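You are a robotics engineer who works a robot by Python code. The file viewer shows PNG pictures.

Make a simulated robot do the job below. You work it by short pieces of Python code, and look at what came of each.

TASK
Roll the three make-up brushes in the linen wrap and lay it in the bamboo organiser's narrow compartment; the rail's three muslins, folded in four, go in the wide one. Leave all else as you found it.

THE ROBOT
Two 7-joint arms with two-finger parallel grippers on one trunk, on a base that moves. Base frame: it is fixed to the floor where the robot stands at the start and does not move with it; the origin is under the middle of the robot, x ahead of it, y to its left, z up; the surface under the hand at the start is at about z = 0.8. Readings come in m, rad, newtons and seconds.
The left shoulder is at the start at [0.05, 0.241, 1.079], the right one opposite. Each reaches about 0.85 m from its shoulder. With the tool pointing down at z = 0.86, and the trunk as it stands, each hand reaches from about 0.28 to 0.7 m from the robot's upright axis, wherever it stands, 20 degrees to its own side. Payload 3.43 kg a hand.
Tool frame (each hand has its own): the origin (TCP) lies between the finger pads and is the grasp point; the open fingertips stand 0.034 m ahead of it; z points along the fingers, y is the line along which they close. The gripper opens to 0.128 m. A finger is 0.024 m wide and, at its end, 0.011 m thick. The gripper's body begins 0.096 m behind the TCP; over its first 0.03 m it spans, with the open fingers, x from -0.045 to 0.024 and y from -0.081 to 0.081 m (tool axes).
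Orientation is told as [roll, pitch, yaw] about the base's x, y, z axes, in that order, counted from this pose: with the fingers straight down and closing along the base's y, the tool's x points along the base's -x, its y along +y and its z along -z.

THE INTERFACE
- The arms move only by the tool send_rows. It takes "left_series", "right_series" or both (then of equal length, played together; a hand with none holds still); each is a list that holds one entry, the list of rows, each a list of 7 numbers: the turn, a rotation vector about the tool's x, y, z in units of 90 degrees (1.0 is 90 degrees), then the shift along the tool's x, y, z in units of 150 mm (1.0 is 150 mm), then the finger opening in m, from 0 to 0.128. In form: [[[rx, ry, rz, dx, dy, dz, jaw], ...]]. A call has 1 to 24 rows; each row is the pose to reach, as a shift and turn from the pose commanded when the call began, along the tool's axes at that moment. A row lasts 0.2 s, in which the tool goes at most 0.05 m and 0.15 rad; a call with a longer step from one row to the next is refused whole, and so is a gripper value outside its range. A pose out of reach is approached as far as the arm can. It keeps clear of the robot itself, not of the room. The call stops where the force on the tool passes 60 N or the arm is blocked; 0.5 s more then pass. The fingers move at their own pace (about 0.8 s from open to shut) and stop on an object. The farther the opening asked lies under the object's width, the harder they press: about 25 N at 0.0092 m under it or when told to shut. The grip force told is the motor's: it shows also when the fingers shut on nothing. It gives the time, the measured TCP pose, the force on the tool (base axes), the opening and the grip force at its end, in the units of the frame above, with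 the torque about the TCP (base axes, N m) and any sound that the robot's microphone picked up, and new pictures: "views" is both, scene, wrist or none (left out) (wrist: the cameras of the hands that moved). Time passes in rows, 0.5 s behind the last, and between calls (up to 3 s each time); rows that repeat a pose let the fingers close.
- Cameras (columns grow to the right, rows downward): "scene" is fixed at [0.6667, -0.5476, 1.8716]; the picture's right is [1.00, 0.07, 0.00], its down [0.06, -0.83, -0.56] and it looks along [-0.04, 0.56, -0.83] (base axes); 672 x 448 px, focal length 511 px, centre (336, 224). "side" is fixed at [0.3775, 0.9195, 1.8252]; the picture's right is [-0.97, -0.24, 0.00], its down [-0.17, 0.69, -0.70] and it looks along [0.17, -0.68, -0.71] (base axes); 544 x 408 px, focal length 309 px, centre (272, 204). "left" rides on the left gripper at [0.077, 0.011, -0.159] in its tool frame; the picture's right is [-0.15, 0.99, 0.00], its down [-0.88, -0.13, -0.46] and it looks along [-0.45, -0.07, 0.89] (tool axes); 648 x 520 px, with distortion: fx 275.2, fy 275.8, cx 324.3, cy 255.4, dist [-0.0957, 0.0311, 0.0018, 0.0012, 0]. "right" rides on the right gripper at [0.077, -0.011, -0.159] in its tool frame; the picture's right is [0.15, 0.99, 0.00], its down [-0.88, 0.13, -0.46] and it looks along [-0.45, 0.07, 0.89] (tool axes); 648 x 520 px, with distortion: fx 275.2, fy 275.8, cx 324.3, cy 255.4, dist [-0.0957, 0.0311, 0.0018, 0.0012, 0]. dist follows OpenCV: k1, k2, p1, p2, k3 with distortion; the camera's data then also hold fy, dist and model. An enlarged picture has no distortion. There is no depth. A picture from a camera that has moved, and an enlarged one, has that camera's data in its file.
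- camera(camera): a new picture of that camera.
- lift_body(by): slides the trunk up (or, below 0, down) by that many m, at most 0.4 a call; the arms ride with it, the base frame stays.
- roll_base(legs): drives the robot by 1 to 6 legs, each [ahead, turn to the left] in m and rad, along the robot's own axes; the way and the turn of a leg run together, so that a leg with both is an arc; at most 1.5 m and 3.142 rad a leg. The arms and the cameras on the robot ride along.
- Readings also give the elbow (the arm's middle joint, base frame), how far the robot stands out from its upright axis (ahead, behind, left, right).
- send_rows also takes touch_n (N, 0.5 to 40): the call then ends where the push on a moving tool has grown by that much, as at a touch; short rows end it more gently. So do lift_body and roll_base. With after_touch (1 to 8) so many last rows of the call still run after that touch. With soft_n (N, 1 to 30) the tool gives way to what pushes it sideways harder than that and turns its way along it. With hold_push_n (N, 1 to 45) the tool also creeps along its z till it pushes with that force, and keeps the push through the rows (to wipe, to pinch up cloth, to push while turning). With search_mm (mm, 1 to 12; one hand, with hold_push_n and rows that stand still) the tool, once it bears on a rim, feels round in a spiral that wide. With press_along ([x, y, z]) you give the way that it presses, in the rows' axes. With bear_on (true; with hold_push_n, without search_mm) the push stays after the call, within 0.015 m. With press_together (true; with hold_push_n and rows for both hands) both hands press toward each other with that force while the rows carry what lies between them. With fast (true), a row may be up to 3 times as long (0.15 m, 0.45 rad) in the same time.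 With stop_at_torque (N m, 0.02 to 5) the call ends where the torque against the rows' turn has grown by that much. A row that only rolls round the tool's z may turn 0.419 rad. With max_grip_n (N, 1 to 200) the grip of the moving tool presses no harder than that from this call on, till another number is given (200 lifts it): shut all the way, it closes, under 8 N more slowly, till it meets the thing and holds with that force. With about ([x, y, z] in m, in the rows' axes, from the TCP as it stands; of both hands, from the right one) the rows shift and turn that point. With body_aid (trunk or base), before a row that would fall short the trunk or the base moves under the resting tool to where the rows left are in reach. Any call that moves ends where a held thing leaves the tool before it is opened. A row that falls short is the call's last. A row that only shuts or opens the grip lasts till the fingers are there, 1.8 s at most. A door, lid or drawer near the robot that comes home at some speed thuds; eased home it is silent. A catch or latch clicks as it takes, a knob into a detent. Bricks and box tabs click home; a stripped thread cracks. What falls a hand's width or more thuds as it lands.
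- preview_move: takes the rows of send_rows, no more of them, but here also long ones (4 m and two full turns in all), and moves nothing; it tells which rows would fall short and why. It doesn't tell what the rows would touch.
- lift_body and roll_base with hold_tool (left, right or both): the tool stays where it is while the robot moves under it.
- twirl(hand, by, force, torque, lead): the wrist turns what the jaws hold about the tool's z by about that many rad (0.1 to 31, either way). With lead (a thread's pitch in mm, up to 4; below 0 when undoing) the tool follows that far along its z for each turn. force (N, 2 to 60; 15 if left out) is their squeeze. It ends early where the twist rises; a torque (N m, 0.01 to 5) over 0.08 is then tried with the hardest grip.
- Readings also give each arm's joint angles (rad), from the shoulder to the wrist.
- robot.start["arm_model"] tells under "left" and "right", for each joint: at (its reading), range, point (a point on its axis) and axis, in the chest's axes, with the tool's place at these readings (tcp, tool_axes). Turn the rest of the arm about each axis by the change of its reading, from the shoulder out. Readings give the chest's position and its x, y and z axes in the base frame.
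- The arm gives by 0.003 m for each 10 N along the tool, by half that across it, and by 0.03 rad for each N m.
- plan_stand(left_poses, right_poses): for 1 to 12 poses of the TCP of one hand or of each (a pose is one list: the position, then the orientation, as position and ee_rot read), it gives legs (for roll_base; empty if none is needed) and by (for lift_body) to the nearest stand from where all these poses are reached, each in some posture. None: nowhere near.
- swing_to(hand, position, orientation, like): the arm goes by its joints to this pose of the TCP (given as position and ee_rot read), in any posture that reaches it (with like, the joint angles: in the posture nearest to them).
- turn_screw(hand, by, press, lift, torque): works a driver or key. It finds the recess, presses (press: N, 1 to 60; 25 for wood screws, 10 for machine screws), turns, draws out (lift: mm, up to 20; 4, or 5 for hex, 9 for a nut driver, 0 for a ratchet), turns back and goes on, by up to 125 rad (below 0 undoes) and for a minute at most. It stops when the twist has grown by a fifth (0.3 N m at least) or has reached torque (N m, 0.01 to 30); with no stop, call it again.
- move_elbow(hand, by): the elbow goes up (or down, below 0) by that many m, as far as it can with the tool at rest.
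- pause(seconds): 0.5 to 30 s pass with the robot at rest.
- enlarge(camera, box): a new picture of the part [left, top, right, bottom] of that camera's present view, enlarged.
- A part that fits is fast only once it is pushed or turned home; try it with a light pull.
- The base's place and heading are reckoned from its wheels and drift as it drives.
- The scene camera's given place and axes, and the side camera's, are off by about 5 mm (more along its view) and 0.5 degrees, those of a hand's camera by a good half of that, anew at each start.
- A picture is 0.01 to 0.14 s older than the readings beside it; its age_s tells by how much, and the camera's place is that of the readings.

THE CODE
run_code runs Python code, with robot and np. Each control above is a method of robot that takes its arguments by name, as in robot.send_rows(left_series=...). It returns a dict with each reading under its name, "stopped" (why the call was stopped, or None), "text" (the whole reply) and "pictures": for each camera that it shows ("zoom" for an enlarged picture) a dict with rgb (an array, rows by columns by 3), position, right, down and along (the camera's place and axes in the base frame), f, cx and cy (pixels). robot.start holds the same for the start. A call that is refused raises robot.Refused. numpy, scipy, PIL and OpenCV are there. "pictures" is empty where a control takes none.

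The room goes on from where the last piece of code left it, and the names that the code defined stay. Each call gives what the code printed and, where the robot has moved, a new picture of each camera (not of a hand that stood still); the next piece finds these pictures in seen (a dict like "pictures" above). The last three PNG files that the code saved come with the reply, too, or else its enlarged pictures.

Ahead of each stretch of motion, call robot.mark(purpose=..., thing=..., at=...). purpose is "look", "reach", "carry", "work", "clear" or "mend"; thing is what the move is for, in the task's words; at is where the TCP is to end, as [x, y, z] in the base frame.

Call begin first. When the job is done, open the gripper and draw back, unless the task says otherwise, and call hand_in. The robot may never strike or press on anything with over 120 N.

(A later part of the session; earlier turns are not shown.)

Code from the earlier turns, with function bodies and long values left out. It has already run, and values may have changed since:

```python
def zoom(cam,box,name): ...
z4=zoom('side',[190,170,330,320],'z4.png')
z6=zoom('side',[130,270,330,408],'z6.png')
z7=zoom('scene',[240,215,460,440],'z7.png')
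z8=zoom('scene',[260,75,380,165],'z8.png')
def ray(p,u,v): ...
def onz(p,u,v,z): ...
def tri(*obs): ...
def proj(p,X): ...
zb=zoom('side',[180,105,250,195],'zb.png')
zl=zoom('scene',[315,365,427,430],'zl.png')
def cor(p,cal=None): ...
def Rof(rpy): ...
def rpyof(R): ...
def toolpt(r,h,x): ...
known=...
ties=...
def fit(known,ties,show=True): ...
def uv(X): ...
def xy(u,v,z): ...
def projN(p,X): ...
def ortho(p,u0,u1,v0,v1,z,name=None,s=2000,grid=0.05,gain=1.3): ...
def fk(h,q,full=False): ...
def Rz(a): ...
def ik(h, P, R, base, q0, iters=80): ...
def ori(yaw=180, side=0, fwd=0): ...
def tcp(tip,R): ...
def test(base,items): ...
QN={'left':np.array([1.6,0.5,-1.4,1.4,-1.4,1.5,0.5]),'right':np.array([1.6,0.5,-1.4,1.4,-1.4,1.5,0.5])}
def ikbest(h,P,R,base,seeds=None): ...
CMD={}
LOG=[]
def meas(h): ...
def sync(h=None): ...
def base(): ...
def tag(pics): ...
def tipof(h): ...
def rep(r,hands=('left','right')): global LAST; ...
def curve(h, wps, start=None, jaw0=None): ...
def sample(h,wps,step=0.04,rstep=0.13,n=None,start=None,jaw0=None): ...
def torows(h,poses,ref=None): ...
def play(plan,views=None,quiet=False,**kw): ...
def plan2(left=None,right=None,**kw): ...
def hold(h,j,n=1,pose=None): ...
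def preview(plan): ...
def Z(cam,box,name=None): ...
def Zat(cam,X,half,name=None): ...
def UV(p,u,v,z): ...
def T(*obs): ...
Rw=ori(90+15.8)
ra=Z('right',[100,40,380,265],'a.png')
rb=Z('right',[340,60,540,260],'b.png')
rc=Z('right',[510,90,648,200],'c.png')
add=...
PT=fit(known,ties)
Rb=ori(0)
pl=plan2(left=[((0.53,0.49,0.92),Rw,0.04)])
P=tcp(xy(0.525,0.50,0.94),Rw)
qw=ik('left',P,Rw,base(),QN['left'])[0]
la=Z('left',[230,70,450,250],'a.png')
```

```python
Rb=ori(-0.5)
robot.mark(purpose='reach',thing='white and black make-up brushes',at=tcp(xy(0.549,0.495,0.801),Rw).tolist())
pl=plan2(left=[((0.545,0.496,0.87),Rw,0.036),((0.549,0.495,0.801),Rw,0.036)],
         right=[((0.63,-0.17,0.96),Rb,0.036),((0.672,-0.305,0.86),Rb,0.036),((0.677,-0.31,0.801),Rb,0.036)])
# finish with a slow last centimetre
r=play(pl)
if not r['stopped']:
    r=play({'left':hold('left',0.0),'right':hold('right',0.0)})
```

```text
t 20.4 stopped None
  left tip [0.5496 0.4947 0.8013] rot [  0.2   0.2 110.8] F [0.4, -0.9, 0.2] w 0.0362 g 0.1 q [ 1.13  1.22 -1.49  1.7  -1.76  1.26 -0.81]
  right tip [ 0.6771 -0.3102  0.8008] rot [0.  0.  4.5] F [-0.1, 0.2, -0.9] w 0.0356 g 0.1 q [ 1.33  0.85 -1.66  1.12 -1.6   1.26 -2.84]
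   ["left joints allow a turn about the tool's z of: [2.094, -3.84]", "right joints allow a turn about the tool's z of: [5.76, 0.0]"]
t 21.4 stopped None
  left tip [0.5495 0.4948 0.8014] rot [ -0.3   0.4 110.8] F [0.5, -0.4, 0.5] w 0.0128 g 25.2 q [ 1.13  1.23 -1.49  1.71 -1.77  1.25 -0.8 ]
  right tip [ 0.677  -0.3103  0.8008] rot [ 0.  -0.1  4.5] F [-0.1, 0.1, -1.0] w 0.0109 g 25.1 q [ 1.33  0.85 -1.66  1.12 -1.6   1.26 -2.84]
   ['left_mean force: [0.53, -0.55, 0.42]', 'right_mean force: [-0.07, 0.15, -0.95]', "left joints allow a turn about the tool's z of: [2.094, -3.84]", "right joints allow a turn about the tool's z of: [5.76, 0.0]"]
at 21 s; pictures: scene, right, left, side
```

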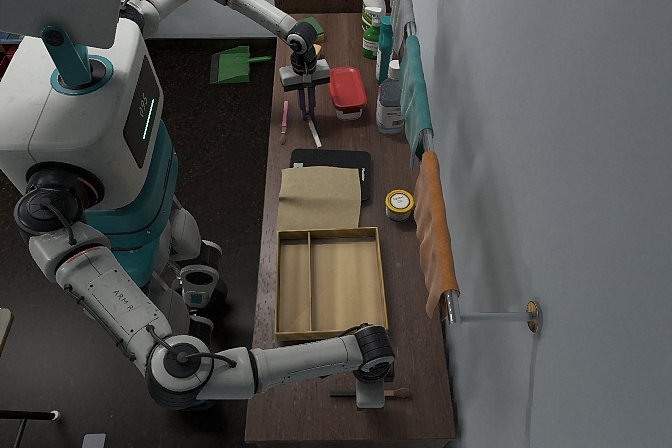

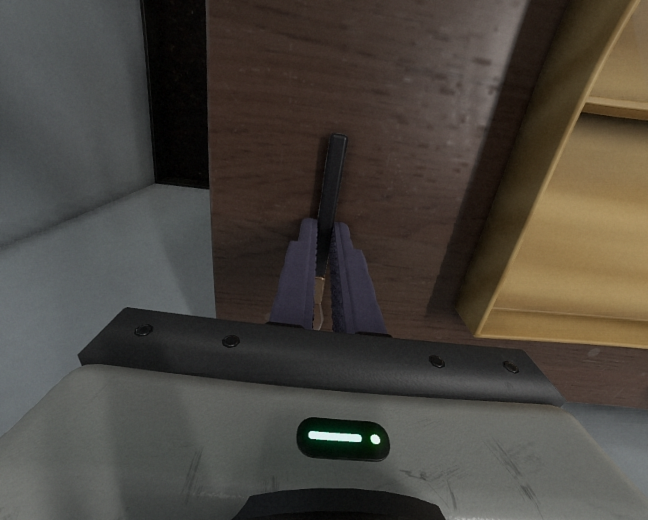

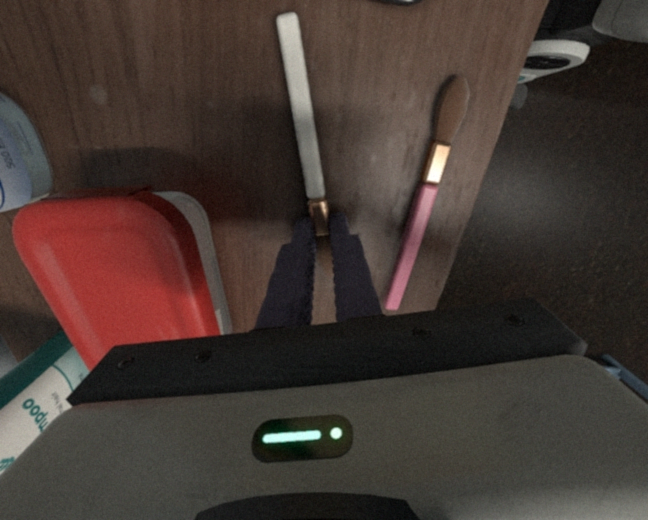

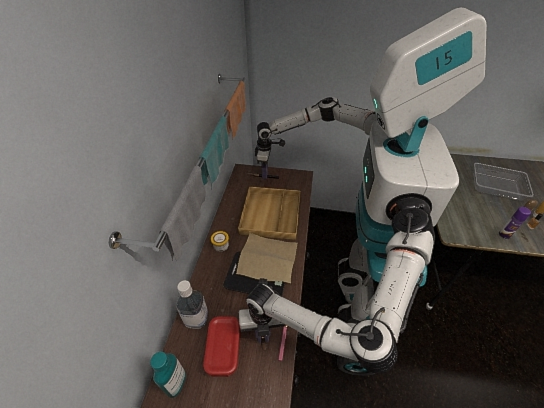

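```python
a=Z('left',[200,0,520,340],'a.png');b=Z('scene',[265,70,385,165],'b.png');c=Z('side',[220,270,320,370],'c.png')
for l in LOG[-2:]: print(l['text'])
```

```text
time: 20.4
left_position: [0.5035, 0.5418, 0.8353]
left_ee_rot: [0.004, 0.004, 1.934]
left_contact_force: [0.4, -0.9, 0.2]
left_wrist_torque: [-0.03, -0.16, -0.07]
left_gripper_width: 0.0362
left_gripper_force: 0.1
left_joint angles: [1.131, 1.222, -1.492, 1.696, -1.761, 1.258, -0.806]
left_elbow: [0.235, 0.637, 1.167]
right_position: [0.702, -0.2488, 0.8348]
right_ee_rot: [0.0, 0.0, 0.079]
right_contact_force: [-0.1, 0.2, -0.9]
right_wrist_torque: [-0.03, 0.0, -0.15]
right_gripper_width: 0.0356
right_gripper_force: 0.1
right_joint angles: [1.326, 0.846, -1.656, 1.115, -1.6, 1.257, -2.843]
right_elbow: [0.429, -0.335, 1.164]
left joints allow a turn about the tool's z of: [2.094, -3.84]
right joints allow a turn about the tool's z of: [5.76, 0.0]
trunk travel left (down, up): [-0.39, 0.011]
robot x, y, heading: [0.1243, 0.0974, 0.097]
stands out: [0.59, 0.28, 0.59, 0.52]
chest position: [0.1228, 0.0975, 1.2189]
chest axes: [[0.9953, 0.0966, 0.0], [-0.0966, 0.9953, 0.0], [0.0, 0.0, 1.0]]
time: 21.4
left_position: [0.5031, 0.5419, 0.8354]
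left_ee_rot: [-0.005, 0.007, 1.934]
left_contact_force: [0.5, -0.4, 0.5]
left_mean force: [0.53, -0.55, 0.42]
left_wrist_torque: [-0.1, -0.17, -0.14]
left_gripper_width: 0.0128
left_gripper_force: 25.2
left_joint angles: [1.127, 1.229, -1.492, 1.707, -1.768, 1.25, -0.801]
left_elbow: [0.233, 0.637, 1.168]
right_position: [0.7018, -0.2489, 0.8348]
right_ee_rot: [0.0, -0.002, 0.079]
right_contact_force: [-0.1, 0.1, -1.0]
right_mean force: [-0.07, 0.15, -0.95]
right_wrist_torque: [-0.06, 0.05, -0.2]
right_gripper_width: 0.0109
right_gripper_force: 25.1
right_joint angles: [1.326, 0.848, -1.656, 1.117, -1.6, 1.257, -2.841]
right_elbow: [0.429, -0.335, 1.164]
left joints allow a turn about the tool's z of: [2.094, -3.84]
right joints allow a turn about the tool's z of: [5.76, 0.0]
trunk travel left (down, up): [-0.39, 0.011]
robot x, y, heading: [0.1243, 0.0974, 0.097]
stands out: [0.59, 0.28, 0.59, 0.52]
chest position: [0.1228, 0.0975, 1.2188]
chest axes: [[0.9953, 0.0966, 0.0], [-0.0966, 0.9953, 0.0], [0.0, 0.0, 1.0]]
at 21 s; pictures: a.png, b.png, c.png
```

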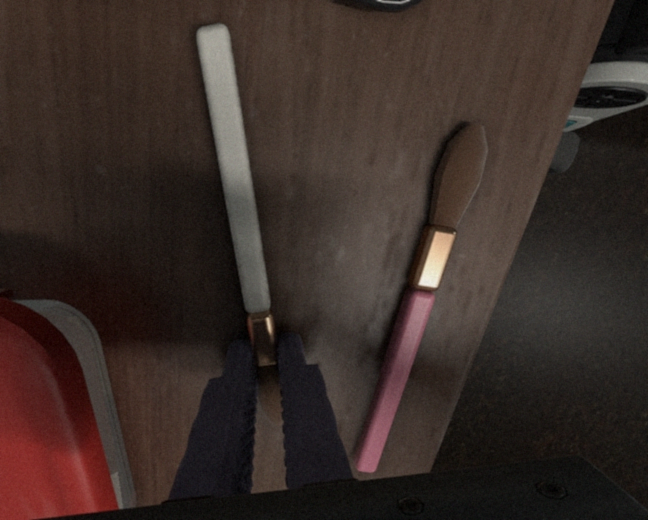

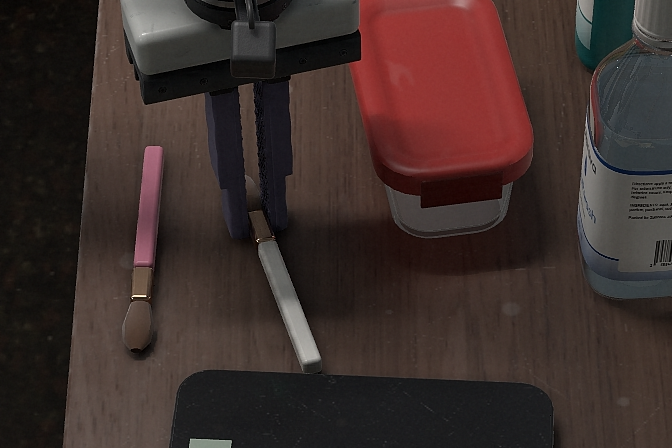

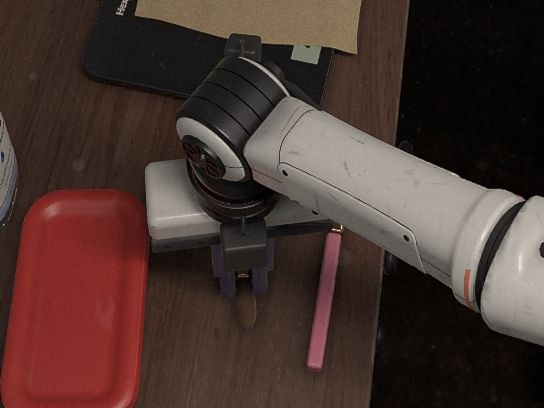

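```python
e=T((a,212,28),(b,311,364));f=T((a,259,312),(b,267,241));t=T((a,272,423),(c,247,330))
print(e,f,t)
print(UV(a,212,28,0.808),UV(a,259,312,0.808),UV(a,272,423,0.804))
tag(seen);print(UV(seen['right'],339,135,0.808),UV(seen['right'],320,277,0.808))
```

```text
(array([0.584 , 0.37  , 0.8085]), [0.0006, 0.0006]) (array([0.5564, 0.4683, 0.8117]), [0.0001, 0.0001]) (array([0.5408, 0.5334, 0.8001]), [0.0011, 0.0011])
[0.5846 0.3699 0.808 ] [0.5564 0.4693 0.808 ] [0.5421 0.5313 0.804 ]
[ 0.6052 -0.31    0.808 ] [ 0.7098 -0.3086  0.808 ]
at 21 s; pictures: none, as the robot has not moved
```

```python
RL=ori(180)
robot.mark(purpose='carry',thing='white make-up brush',at=tcp(xy(0.54,0.231,0.825),RL).tolist())
pl=plan2(left=[((0.548,0.49,0.85),Rw,0),((0.54,0.36,0.885),ori(150),0),((0.54,0.24,0.86),RL,0),((0.54,0.231,0.826),RL,0)],
         right=[((0.675,-0.305,0.86),Rb,0),((0.63,-0.2,0.905),ori(0),0),((0.59,-0.04,0.90),ori(0),0)],step=0.035,rstep=0.12)
r=play(pl)
```

```text
t 24.9 stopped None
  left tip [0.5408 0.2303 0.8281] rot [   0.2    0.1 -174.9] F [0.6, -1.8, 0.3] w 0.0127 g 24.9 q [ 1.19  0.66 -1.5   1.87 -1.91  1.5   1.21]
  right tip [ 0.5901 -0.0394  0.9009] rot [0.2 0.2 5. ] F [1.2, 0.2, -1.2] w 0.0109 g 24.8 q [ 1.5   0.58 -1.64  1.73 -1.64  1.47 -1.98]
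   ["left joints allow a turn about the tool's z of: [4.189, -2.094]", "right joints allow a turn about the tool's z of: [4.887, -0.873]"]
at 25 s; pictures: scene, right, left, side
```

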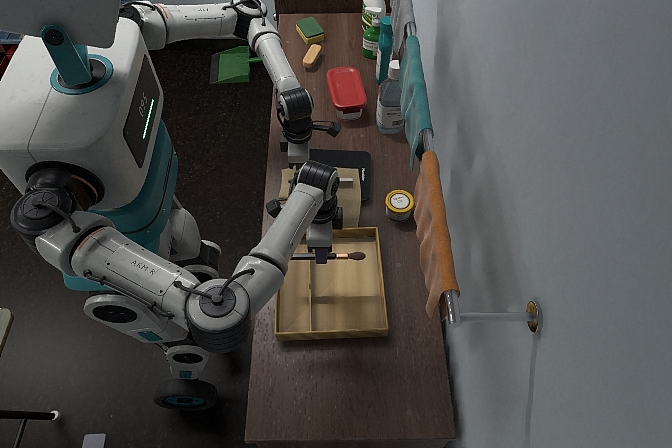

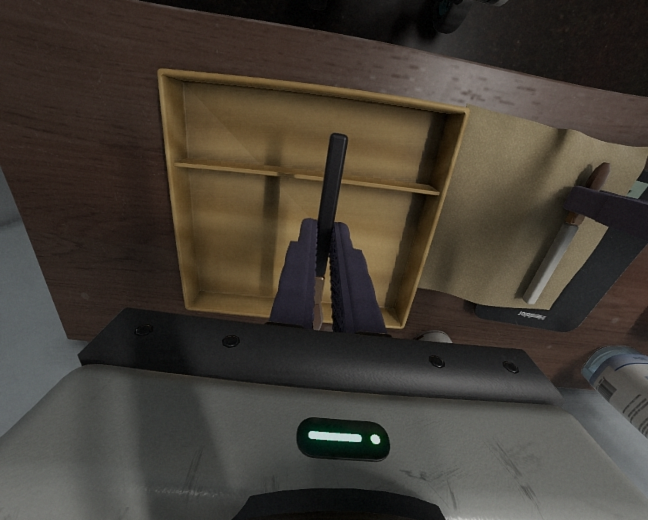

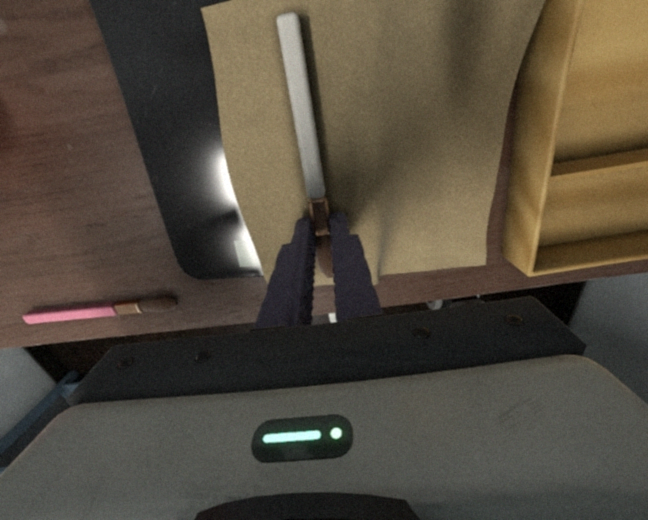

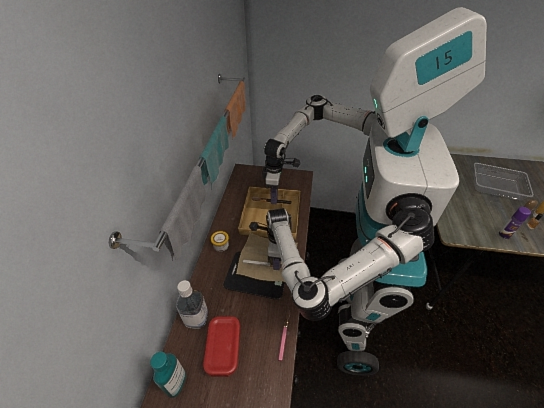

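```python
robot.mark(purpose='carry',thing='white make-up brush',at=tcp(xy(0.54,0.231,0.8235),RL).tolist())
p0=(tcp(xy(0.54,0.2315,0.823),RL),RL)
r=play({'left':hold('left',0.0,1,p0)+hold('left',0.026,2,p0)},quiet=True)
Rp=ori(268.75)
robot.mark(purpose='reach',thing='pink make-up brush',at=tcp(xy(0.4818,0.48,0.8005),Rp).tolist())
pl=plan2(left=[((0.54,0.233,0.86),RL,0.028),((0.51,0.37,0.89),ori(225),0.034),((0.483,0.475,0.85),Rp,0.034),((0.4818,0.48,0.8005),Rp,0.034)],step=0.035,rstep=0.12)
n=len(pl['left'])
pl['right']=hold('right',0,6)+sample('right',[((0.578,0.12,0.895),ori(0),0),((0.572,0.208,0.865),ori(0),0),((0.572,0.212,0.833),ori(0),0)],n=n-4)
r=play(pl)
```

```text
t 25.7 stopped None
   ['left_mean force: [0.06, -0.98, 0.81]', 'right_mean force: [1.15, 0.47, -1.57]', "left joints allow a turn about the tool's z of: [4.189, -2.094]"]
t 30.0 stopped None
  left tip [0.4822 0.4797 0.8008] rot [  0.2  -0.1 -86. ] F [-0.2, 0.3, 0.2] w 0.0337 g 0.1 q [ 0.94  1.38 -1.38  1.97 -1.86  1.22  2.18]
  right tip [0.5718 0.2119 0.8326] rot [ 0.  -0.2  5. ] F [0.4, 0.5, -1.3] w 0.0109 g 24.8 q [ 1.36 -0.21 -1.7   1.06 -1.71  1.4  -1.84]
   ["left joints allow a turn about the tool's z of: [5.061, -0.698]", "right joints allow a turn about the tool's z of: [4.887, -1.047]"]
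at 30 s; pictures: scene, right, left, side
```

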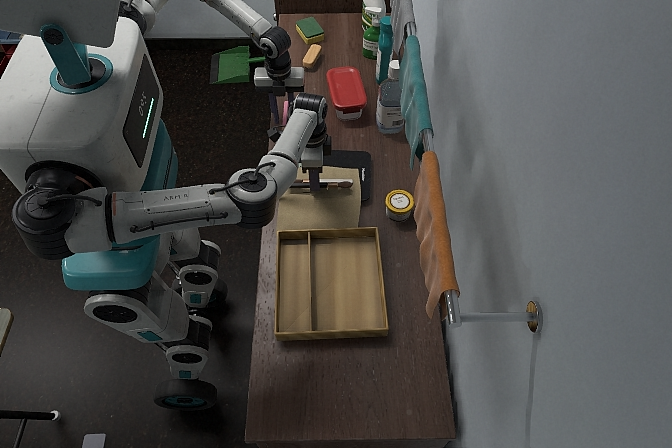

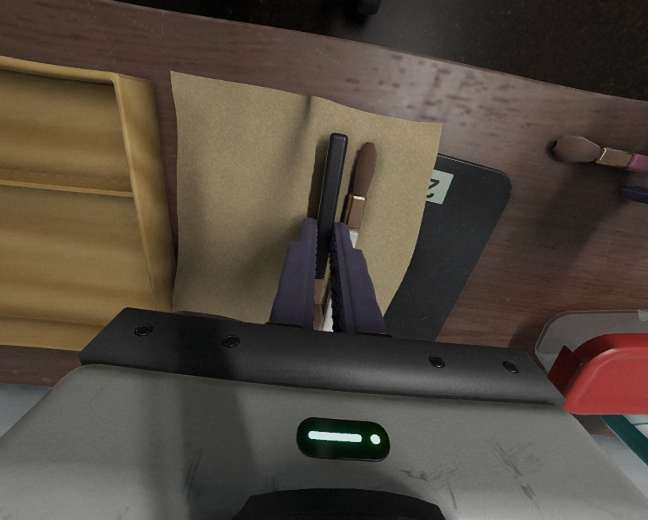

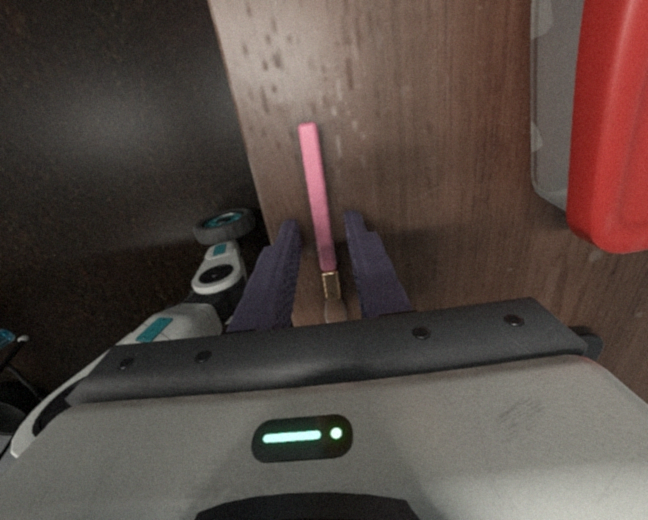

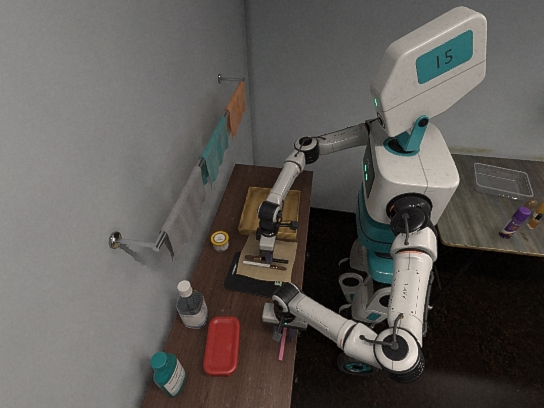

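```python
robot.mark(purpose='reach',thing='pink make-up brush',at=CMD['left'][0].tolist())
r=play({'left':hold('left',0.0,1),'right':hold('right',0.024,1)},max_grip_n=12)
a=Z('right',[250,90,470,340],'a.png')
```

```text
t 32.1 stopped None
  left tip [0.4822 0.4797 0.8008] rot [  0.2  -0.1 -86. ] F [-0.2, 0.4, 0.3] w 0.0113 g 11.3 q [ 0.94  1.38 -1.38  1.97 -1.86  1.22  2.18]
  right tip [0.5718 0.2119 0.8326] rot [ 0.  -0.2  5. ] F [0.5, 0.5, -1.0] w 0.0239 g 0.0 q [ 1.36 -0.21 -1.7   1.06 -1.71  1.4  -1.84]
   ['left_mean force: [-0.2, 0.32, 0.23]', 'right_mean force: [0.51, 0.53, -1.08]', "left joints allow a turn about the tool's z of: [5.061, -0.698]", "right joints allow a turn about the tool's z of: [4.887, -1.047]"]
at 32 s; pictures: scene, right, left, side, a.png
```

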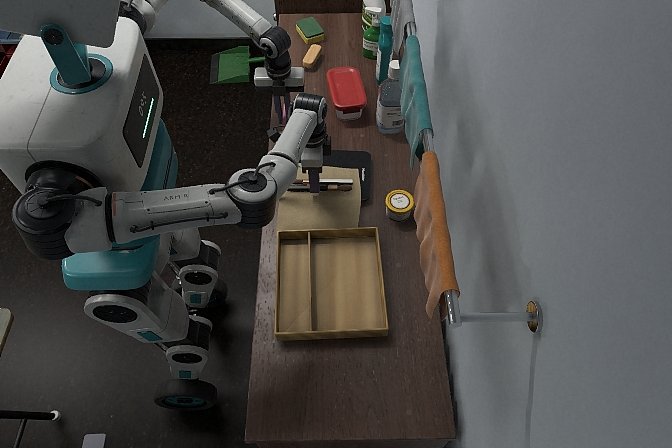

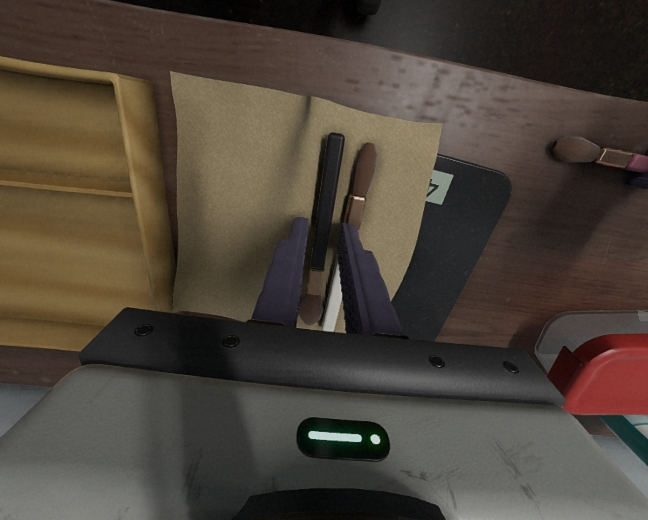

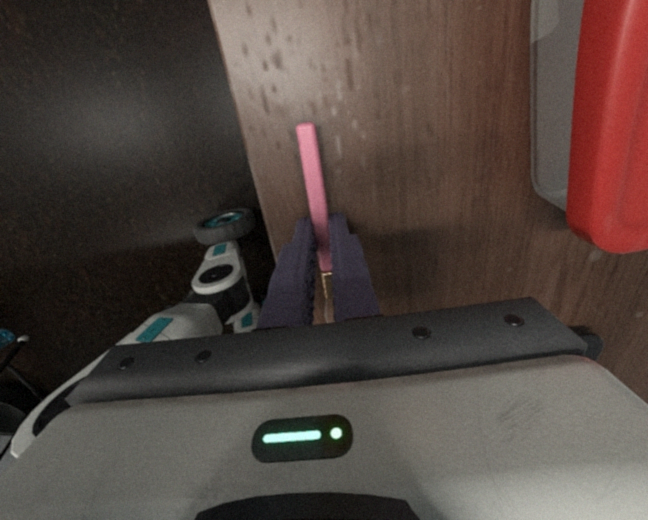

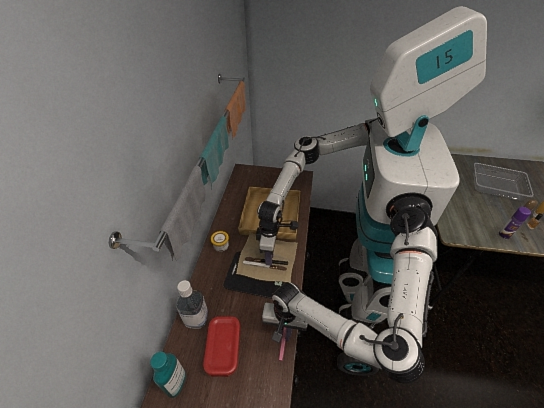

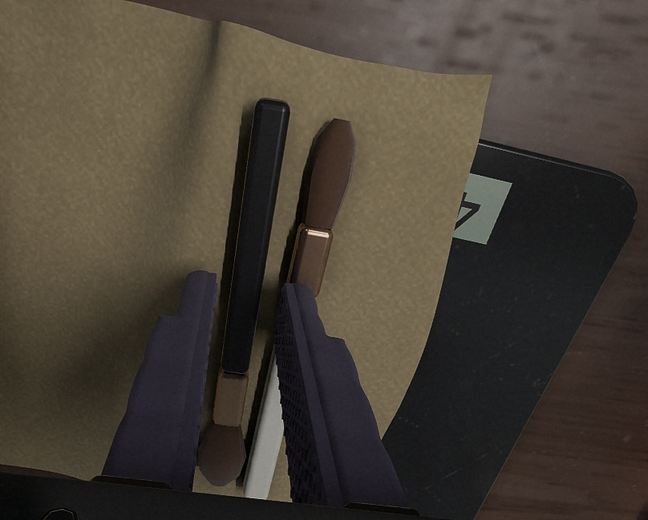

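```python
print(UV(a,273,102,0.829),UV(a,221,485,0.825),UV(a,341,121,0.825),UV(a,256,495,0.829))
robot.mark(purpose='carry',thing='pink make-up brush',at=tcp(xy(0.595,0.222,0.836),RL).tolist())
pl=plan2(left=[((0.483,0.478,0.85),Rp,0),((0.54,0.36,0.895),ori(225),0),((0.592,0.232,0.875),RL,0),((0.595,0.222,0.8355),RL,0)],step=0.033,rstep=0.11)
pl['right']=sample('right',[((0.572,0.205,0.87),ori(0),0.026),((0.575,0.10,0.91),ori(0),0.03),((0.575,-0.04,0.91),ori(0),0.03)],step=0.035)
r=play(pl)
a=Z('left',[200,30,480,330],'a.png')
```

```text
[0.5004 0.2106 0.829 ] [0.667  0.2136 0.825 ] [0.5031 0.2347 0.825 ] [0.6673 0.2303 0.829 ]
t 36.2 stopped None
  left tip [0.5955 0.2215 0.8366] rot [   0.4    0.3 -174.8] F [0.3, -0.5, -0.1] w 0.0113 g 11.0 q [ 1.22  0.56 -1.46  1.66 -1.87  1.51  1.08]
  right tip [ 0.5752 -0.0398  0.9103] rot [0.  0.  5.1] F [1.0, 1.2, -1.2] w 0.031 g 0.0 q [ 1.51  0.6  -1.62  1.8  -1.64  1.5  -1.93]
   ["left joints allow a turn about the tool's z of: [4.014, -1.92]", "right joints allow a turn about the tool's z of: [4.887, -1.047]"]
at 36 s; pictures: scene, right, left, side, a.png
```

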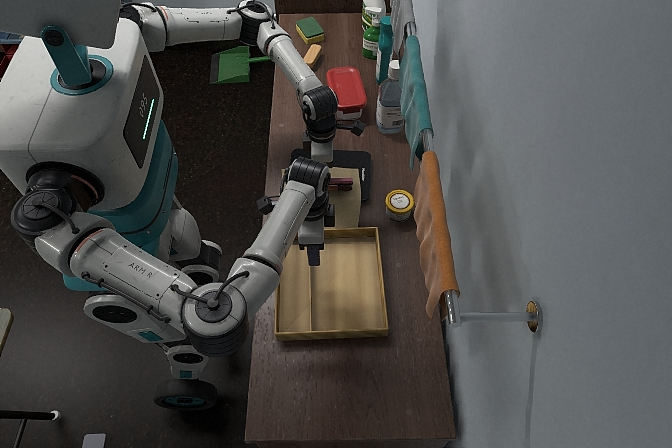

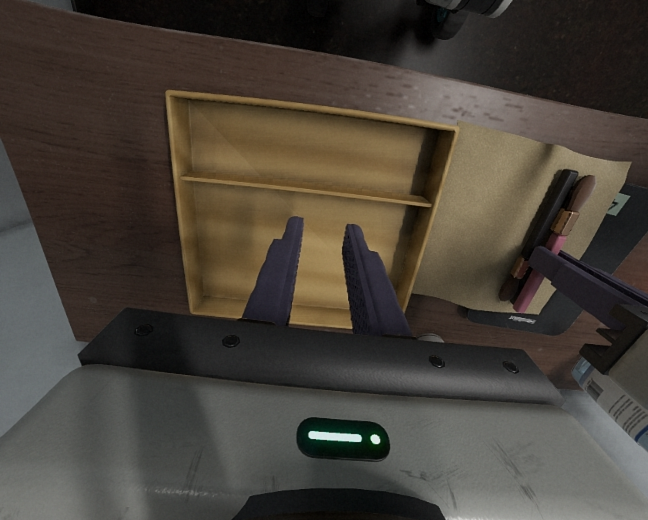

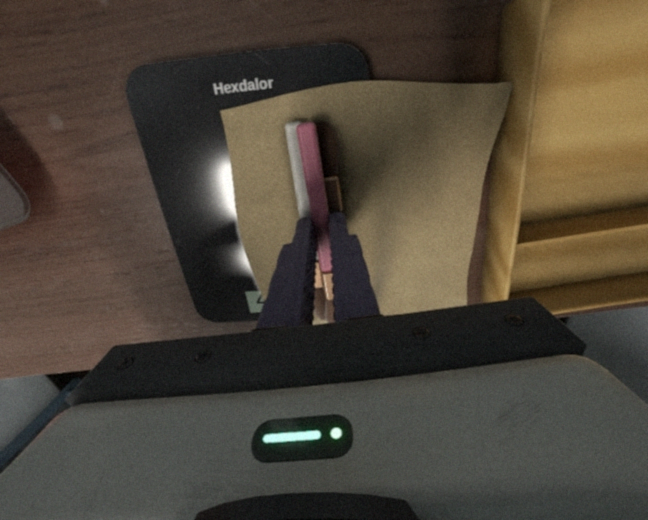

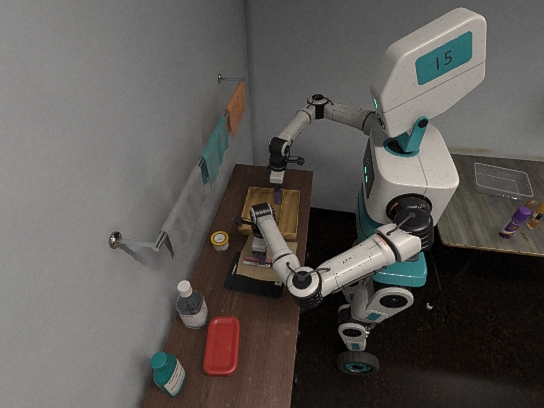

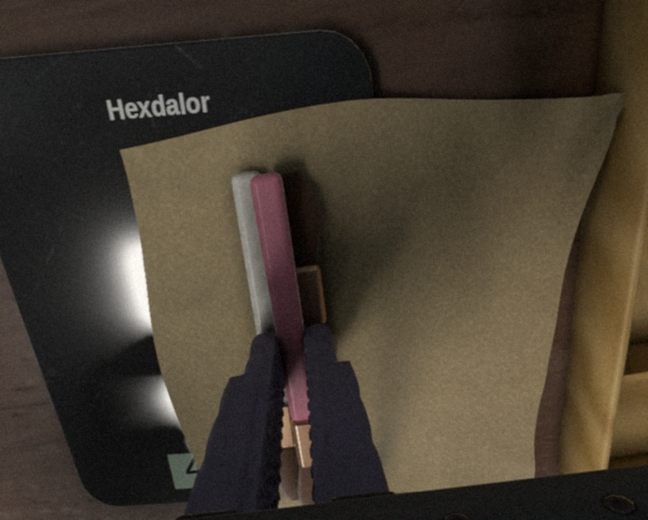

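```python
p0=(tcp(xy(0.595,0.222,0.833),RL),RL)
r=play({'left':hold('left',0.0,1,p0)+hold('left',0.026,2,p0)},quiet=True)
robot.mark(purpose='reach',thing='linen wrap',at=tcp(xy(0.585,0.273,0.824),RL).tolist())
r=play(plan2(left=[((0.594,0.224,0.858),RL,0.026),((0.587,0.266,0.856),RL,0.026),((0.585,0.273,0.825),RL,0.026)],step=0.02))
a=Z('left',[200,60,480,330],'a.png');b=Z('right',[480,130,648,340],'b.png')
```

```text
t 37.2 stopped None
   ['left_mean force: [0.0, -1.17, 1.39]', 'right_mean force: [1.0, 1.27, -1.21]', "left joints allow a turn about the tool's z of: [4.014, -1.92]"]
t 39.0 stopped None
  left tip [0.5857 0.2728 0.8263] rot [   0.4    0.3 -174.8] F [1.1, -0.3, 1.3] w 0.0263 g 0.1 q [ 1.2   0.71 -1.48  1.73 -1.87  1.46  1.01]
   ["left joints allow a turn about the tool's z of: [4.014, -2.094]"]
at 39 s; pictures: scene, left, side, a.png, b.png
```

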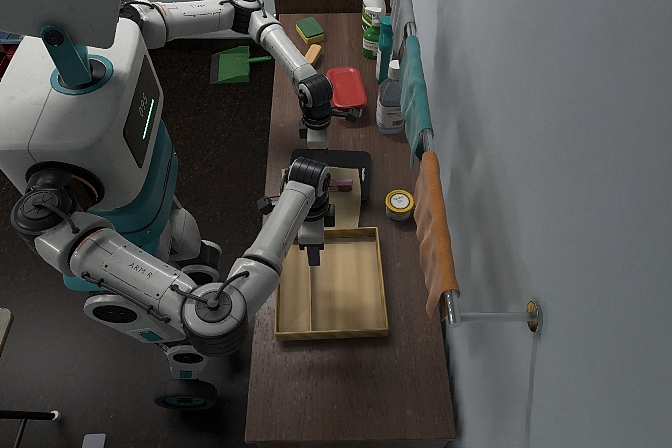

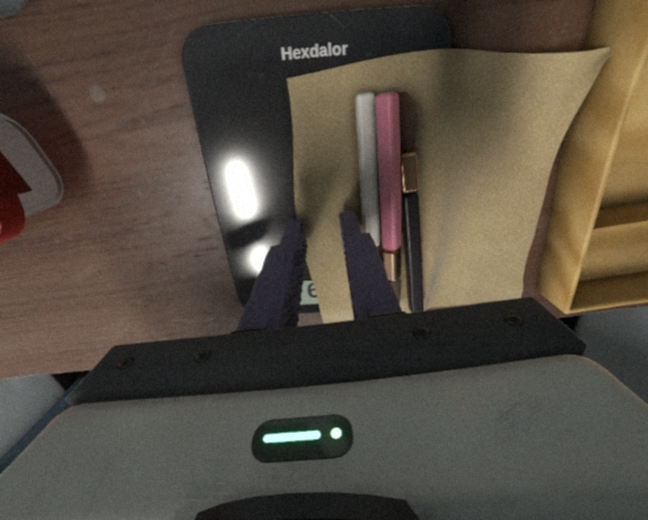

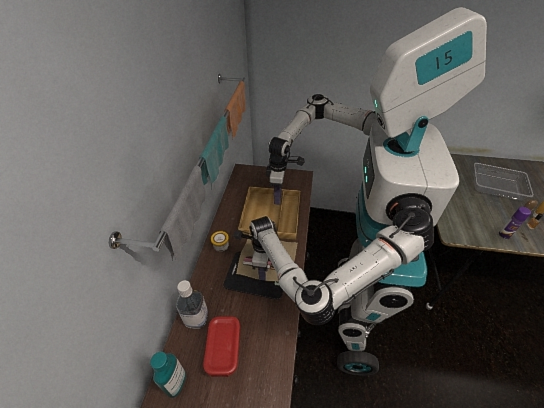

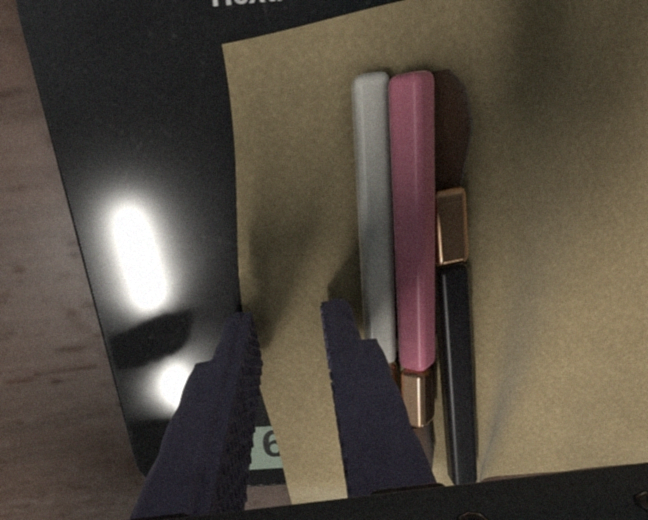

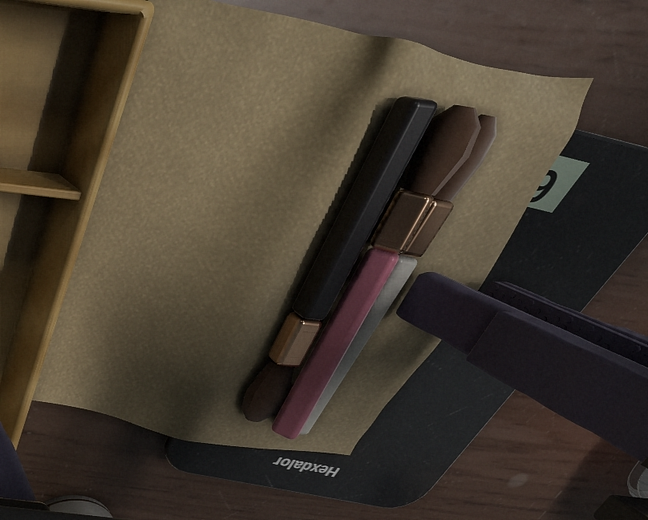

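```python
robot.mark(purpose='reach',thing='linen wrap',at=tcp(xy(0.585,0.272,0.819),RL).tolist())
p0=(tcp(xy(0.585,0.272,0.8225),RL),RL)
r=play({'left':hold('left',0.026,4,p0)+hold('left',0.0,2,p0)},hold_push_n=6,max_grip_n=25)
print(r['text'])
a=Z('left',[200,60,480,330],'a.png');b=Z('right',[480,130,648,340],'b.png')
```

```text
t 40.7 stopped None
  left tip [0.5863 0.2718 0.8195] rot [   0.4    0.5 -174.8] F [0.3, 0.4, 5.1] w 0.0014 g 25.1 q [ 1.19  0.7  -1.48  1.72 -1.88  1.45  1.01]
   ['left_mean force: [0.05, 0.23, 3.52]', 'right_mean force: [1.01, 1.32, -1.22]', "left joints allow a turn about the tool's z of: [4.014, -2.094]"]
  resync left [ 0.001   0.0002 -0.003 ]
time: 40.7
left_position: [0.5595, 0.3231, 0.8535]
left_ee_rot: [0.007, 0.009, -3.051]
left_contact_force: [0.3, 0.4, 5.1]
left_mean force: [0.05, 0.23, 3.52]
left_wrist_torque: [-0.03, -0.06, 0.11]
left_gripper_width: 0.0014
left_gripper_force: 25.1
left_joint angles: [1.192, 0.705, -1.48, 1.717, -1.883, 1.449, 1.011]
left_elbow: [0.362, 0.55, 1.129]
right_position: [0.5762, 0.0114, 0.9443]
right_ee_rot: [0.0, 0.0, 0.087]
right_contact_force: [1.0, 1.3, -1.2]
right_mean force: [1.01, 1.32, -1.22]
right_wrist_torque: [-0.19, 0.29, -0.01]
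right_gripper_width: 0.031
right_gripper_force: 0.0
right_joint angles: [1.513, 0.604, -1.621, 1.799, -1.635, 1.499, -1.936]
right_elbow: [0.476, -0.271, 1.203]
left joints allow a turn about the tool's z of: [4.014, -2.094]
trunk travel left (down, up): [-0.39, 0.011]
robot x, y, heading: [0.1243, 0.0974, 0.097]
stands out: [0.56, 0.28, 0.49, 0.46]
chest position: [0.1225, 0.0974, 1.2193]
chest axes: [[0.9953, 0.0966, 0.0004], [-0.0966, 0.9953, 0.0001], [-0.0004, -0.0001, 1.0]]
at 41 s; pictures: scene, left, side, a.png, b.png
```

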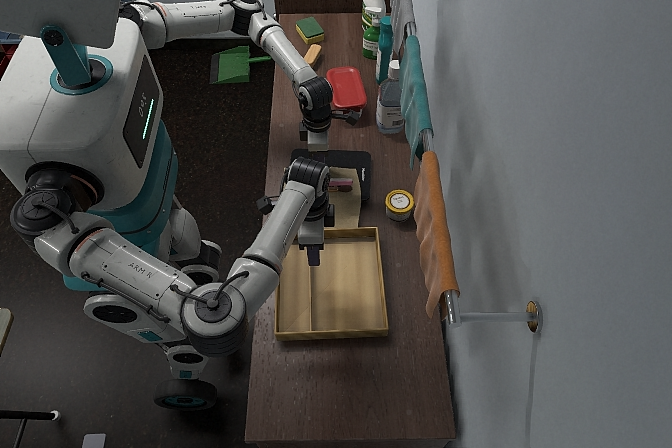

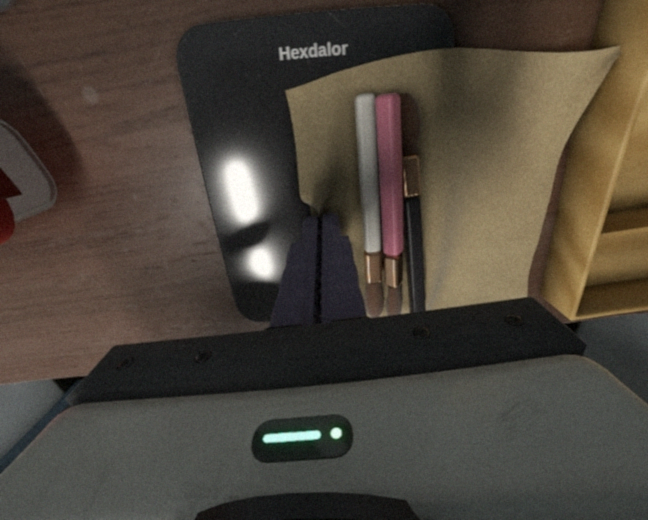

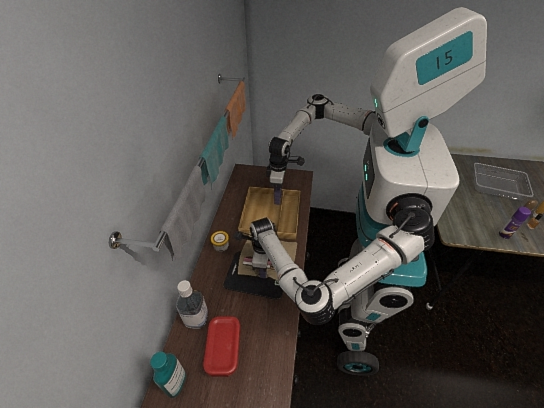

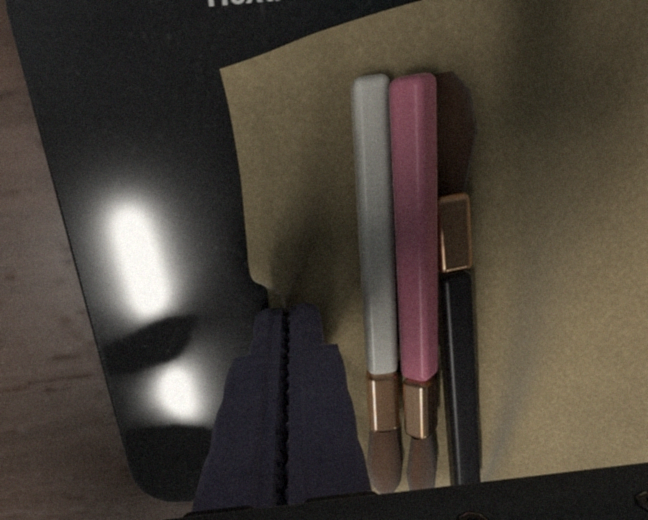

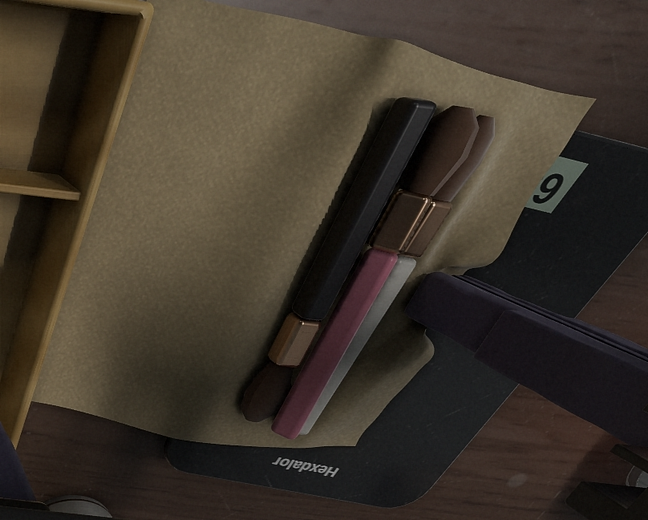

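```python
robot.mark(purpose='work',thing='linen wrap',at=tcp(xy(0.585,0.225,0.853),ori(180,-22)).tolist())
r=play(plan2(left=[((0.586,0.268,0.838),ori(180,-3),0),((0.586,0.25,0.853),ori(180,-12),0),((0.586,0.226,0.854),ori(180,-22),0)],step=0.012,rstep=0.07))
a=Z('left',[180,60,480,330],'a.png');b=Z('right',[480,130,648,340],'b.png');c=Z('side',[215,225,315,305],'c.png')
```

```text
t 42.7 stopped None
  left tip [0.5855 0.2264 0.852 ] rot [ -22.2   -0.3 -175.1] F [-1.5, -0.8, -0.2] w 0.0014 g 25.4 q [ 1.36  0.29 -1.67  1.52 -1.88  1.78  1.24]
   ["left joints allow a turn about the tool's z of: [4.189, -1.745]"]
at 43 s; pictures: scene, left, side, a.png, b.png, c.png
```

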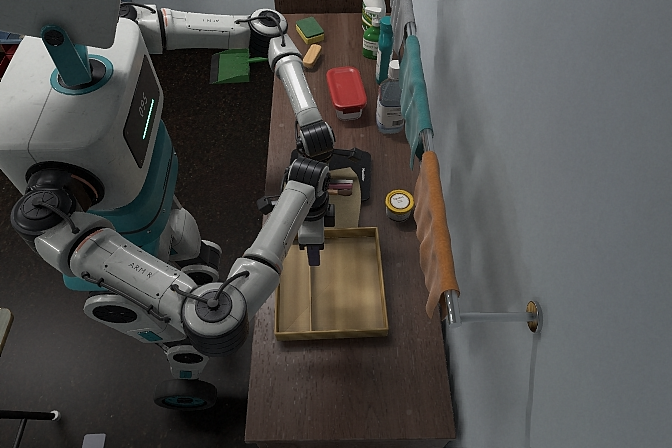

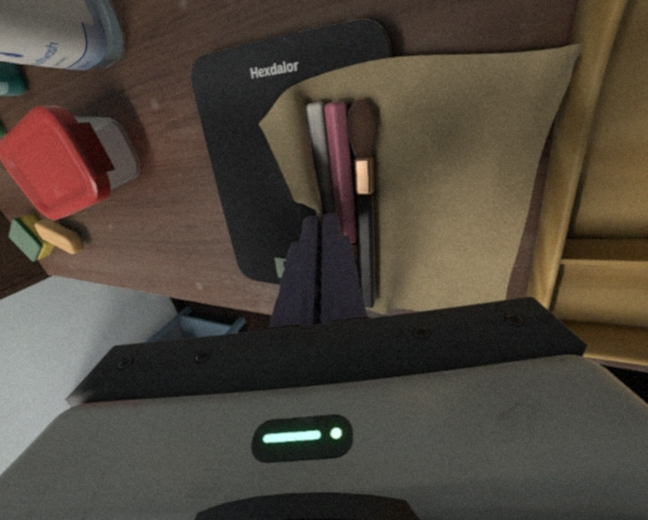

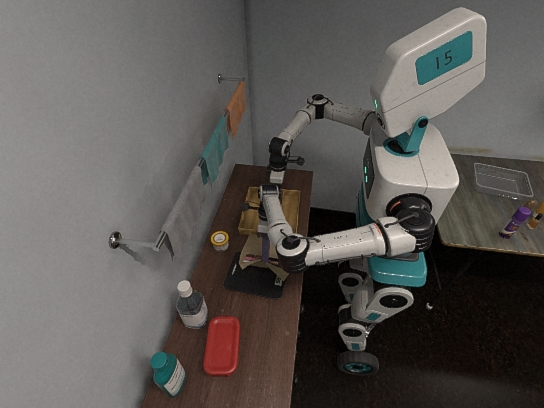

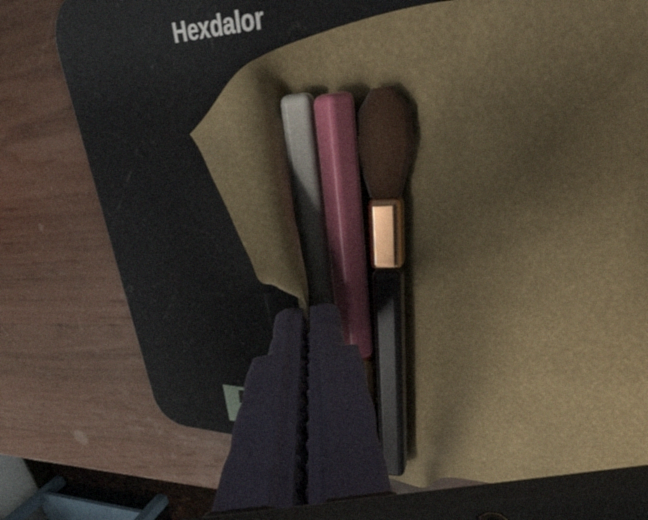

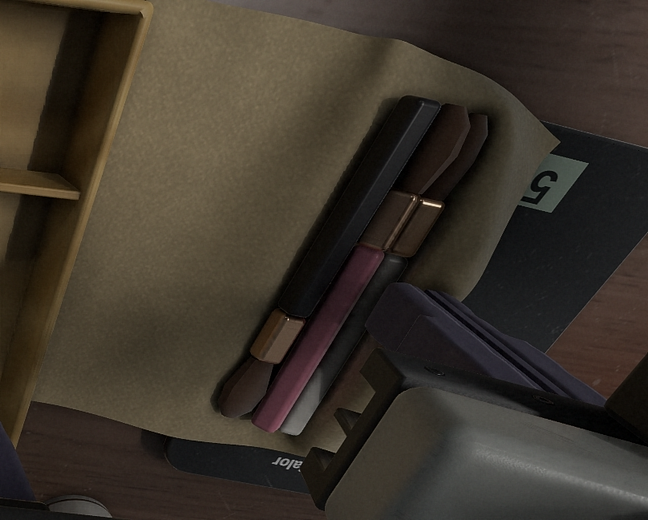

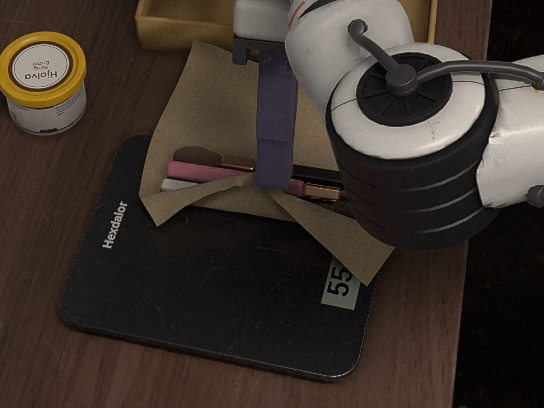

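```python
print('far corner',T((a,190,134),(c,157,225)))
print('near corner',T((b,560,143),(c,366,286)))
print('white end',T((a,297,95),(b,292,432),(c,161,186)))
print('pink end',T((a,335,95),(b,266,427),(c,168,170)))
print('black tip',T((a,386,87),(b,227,413),(c,173,155)))
print('black end',T((a,389,474),(b,421,100)))
print('white tip',UV(b,480,114,0.825),'pink tip',UV(b,455,104,0.825))
d=Z('scene',[270,140,390,230],'d.png')
```

```text
far corner (array([0.6646, 0.2706, 0.8374]), [0.0003, 0.0003])
near corner (array([0.5088, 0.2855, 0.8164]), [0.0, 0.0])
white end (array([0.6712, 0.2292, 0.8264]), [0.0015, 0.0012, 0.0007])
pink end (array([0.6693, 0.2141, 0.8264]), [0.0014, 0.0011, 0.0008])
black tip (array([0.669 , 0.1961, 0.8195]), [0.0009, 0.0003, 0.0011])
black end (array([0.4994, 0.2057, 0.8264]), [0.0022, 0.0022])
white tip [0.5021 0.2329 0.825 ] pink tip [0.4998 0.2198 0.825 ]
at 43 s; pictures: d.png
```

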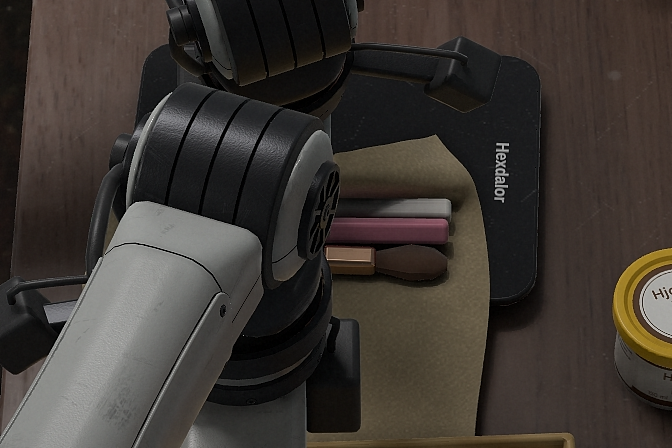

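```python
robot.mark(purpose='mend',thing='linen wrap',at=tcp(xy(0.586,0.285,0.823),RL).tolist())
r=play(plan2(left=[((0.586,0.258,0.848),ori(180,-10),0),((0.586,0.278,0.832),ori(180,0),0),((0.586,0.286,0.8225),RL,0)],step=0.018,rstep=0.09),quiet=True)
r=play({'left':hold('left',0.026,1)},quiet=True)
RLf=ori(180,0,-3);RRn=ori(0,0,12)
pl=plan2(left=[((0.592,0.286,0.845),RL,0.026),((0.65,0.272,0.85),RLf,0.026),((0.662,0.268,0.835),RLf,0.026)],step=0.025)
pl['right']=sample('right',[((0.525,0.1,0.90),ori(0,0,8),0.026),((0.517,0.25,0.87),RRn,0.026),((0.519,0.272,0.838),RRn,0.026)],step=0.035)
preview(pl)
```

```text
t 44.5 stopped None
   ["left joints allow a turn about the tool's z of: [4.014, -2.094]"]
t 45.2 stopped None
   ['left_mean force: [0.58, -1.03, 0.82]', 'right_mean force: [0.57, 1.06, -1.03]', "left joints allow a turn about the tool's z of: [4.014, -2.094]"]
right hand would fall short: row 10, 11 (row 10: the arm would meet the robot's body; short by 0.011 m and 0.0 rad; no clear posture reaches the last pose from here; it does with the tool turned by [0.157, 0.192, 0.035] rad about the base axes; with body_aid the robot looks for a place from which the rows are in reach)
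at 45 s; pictures: scene, left, side
```

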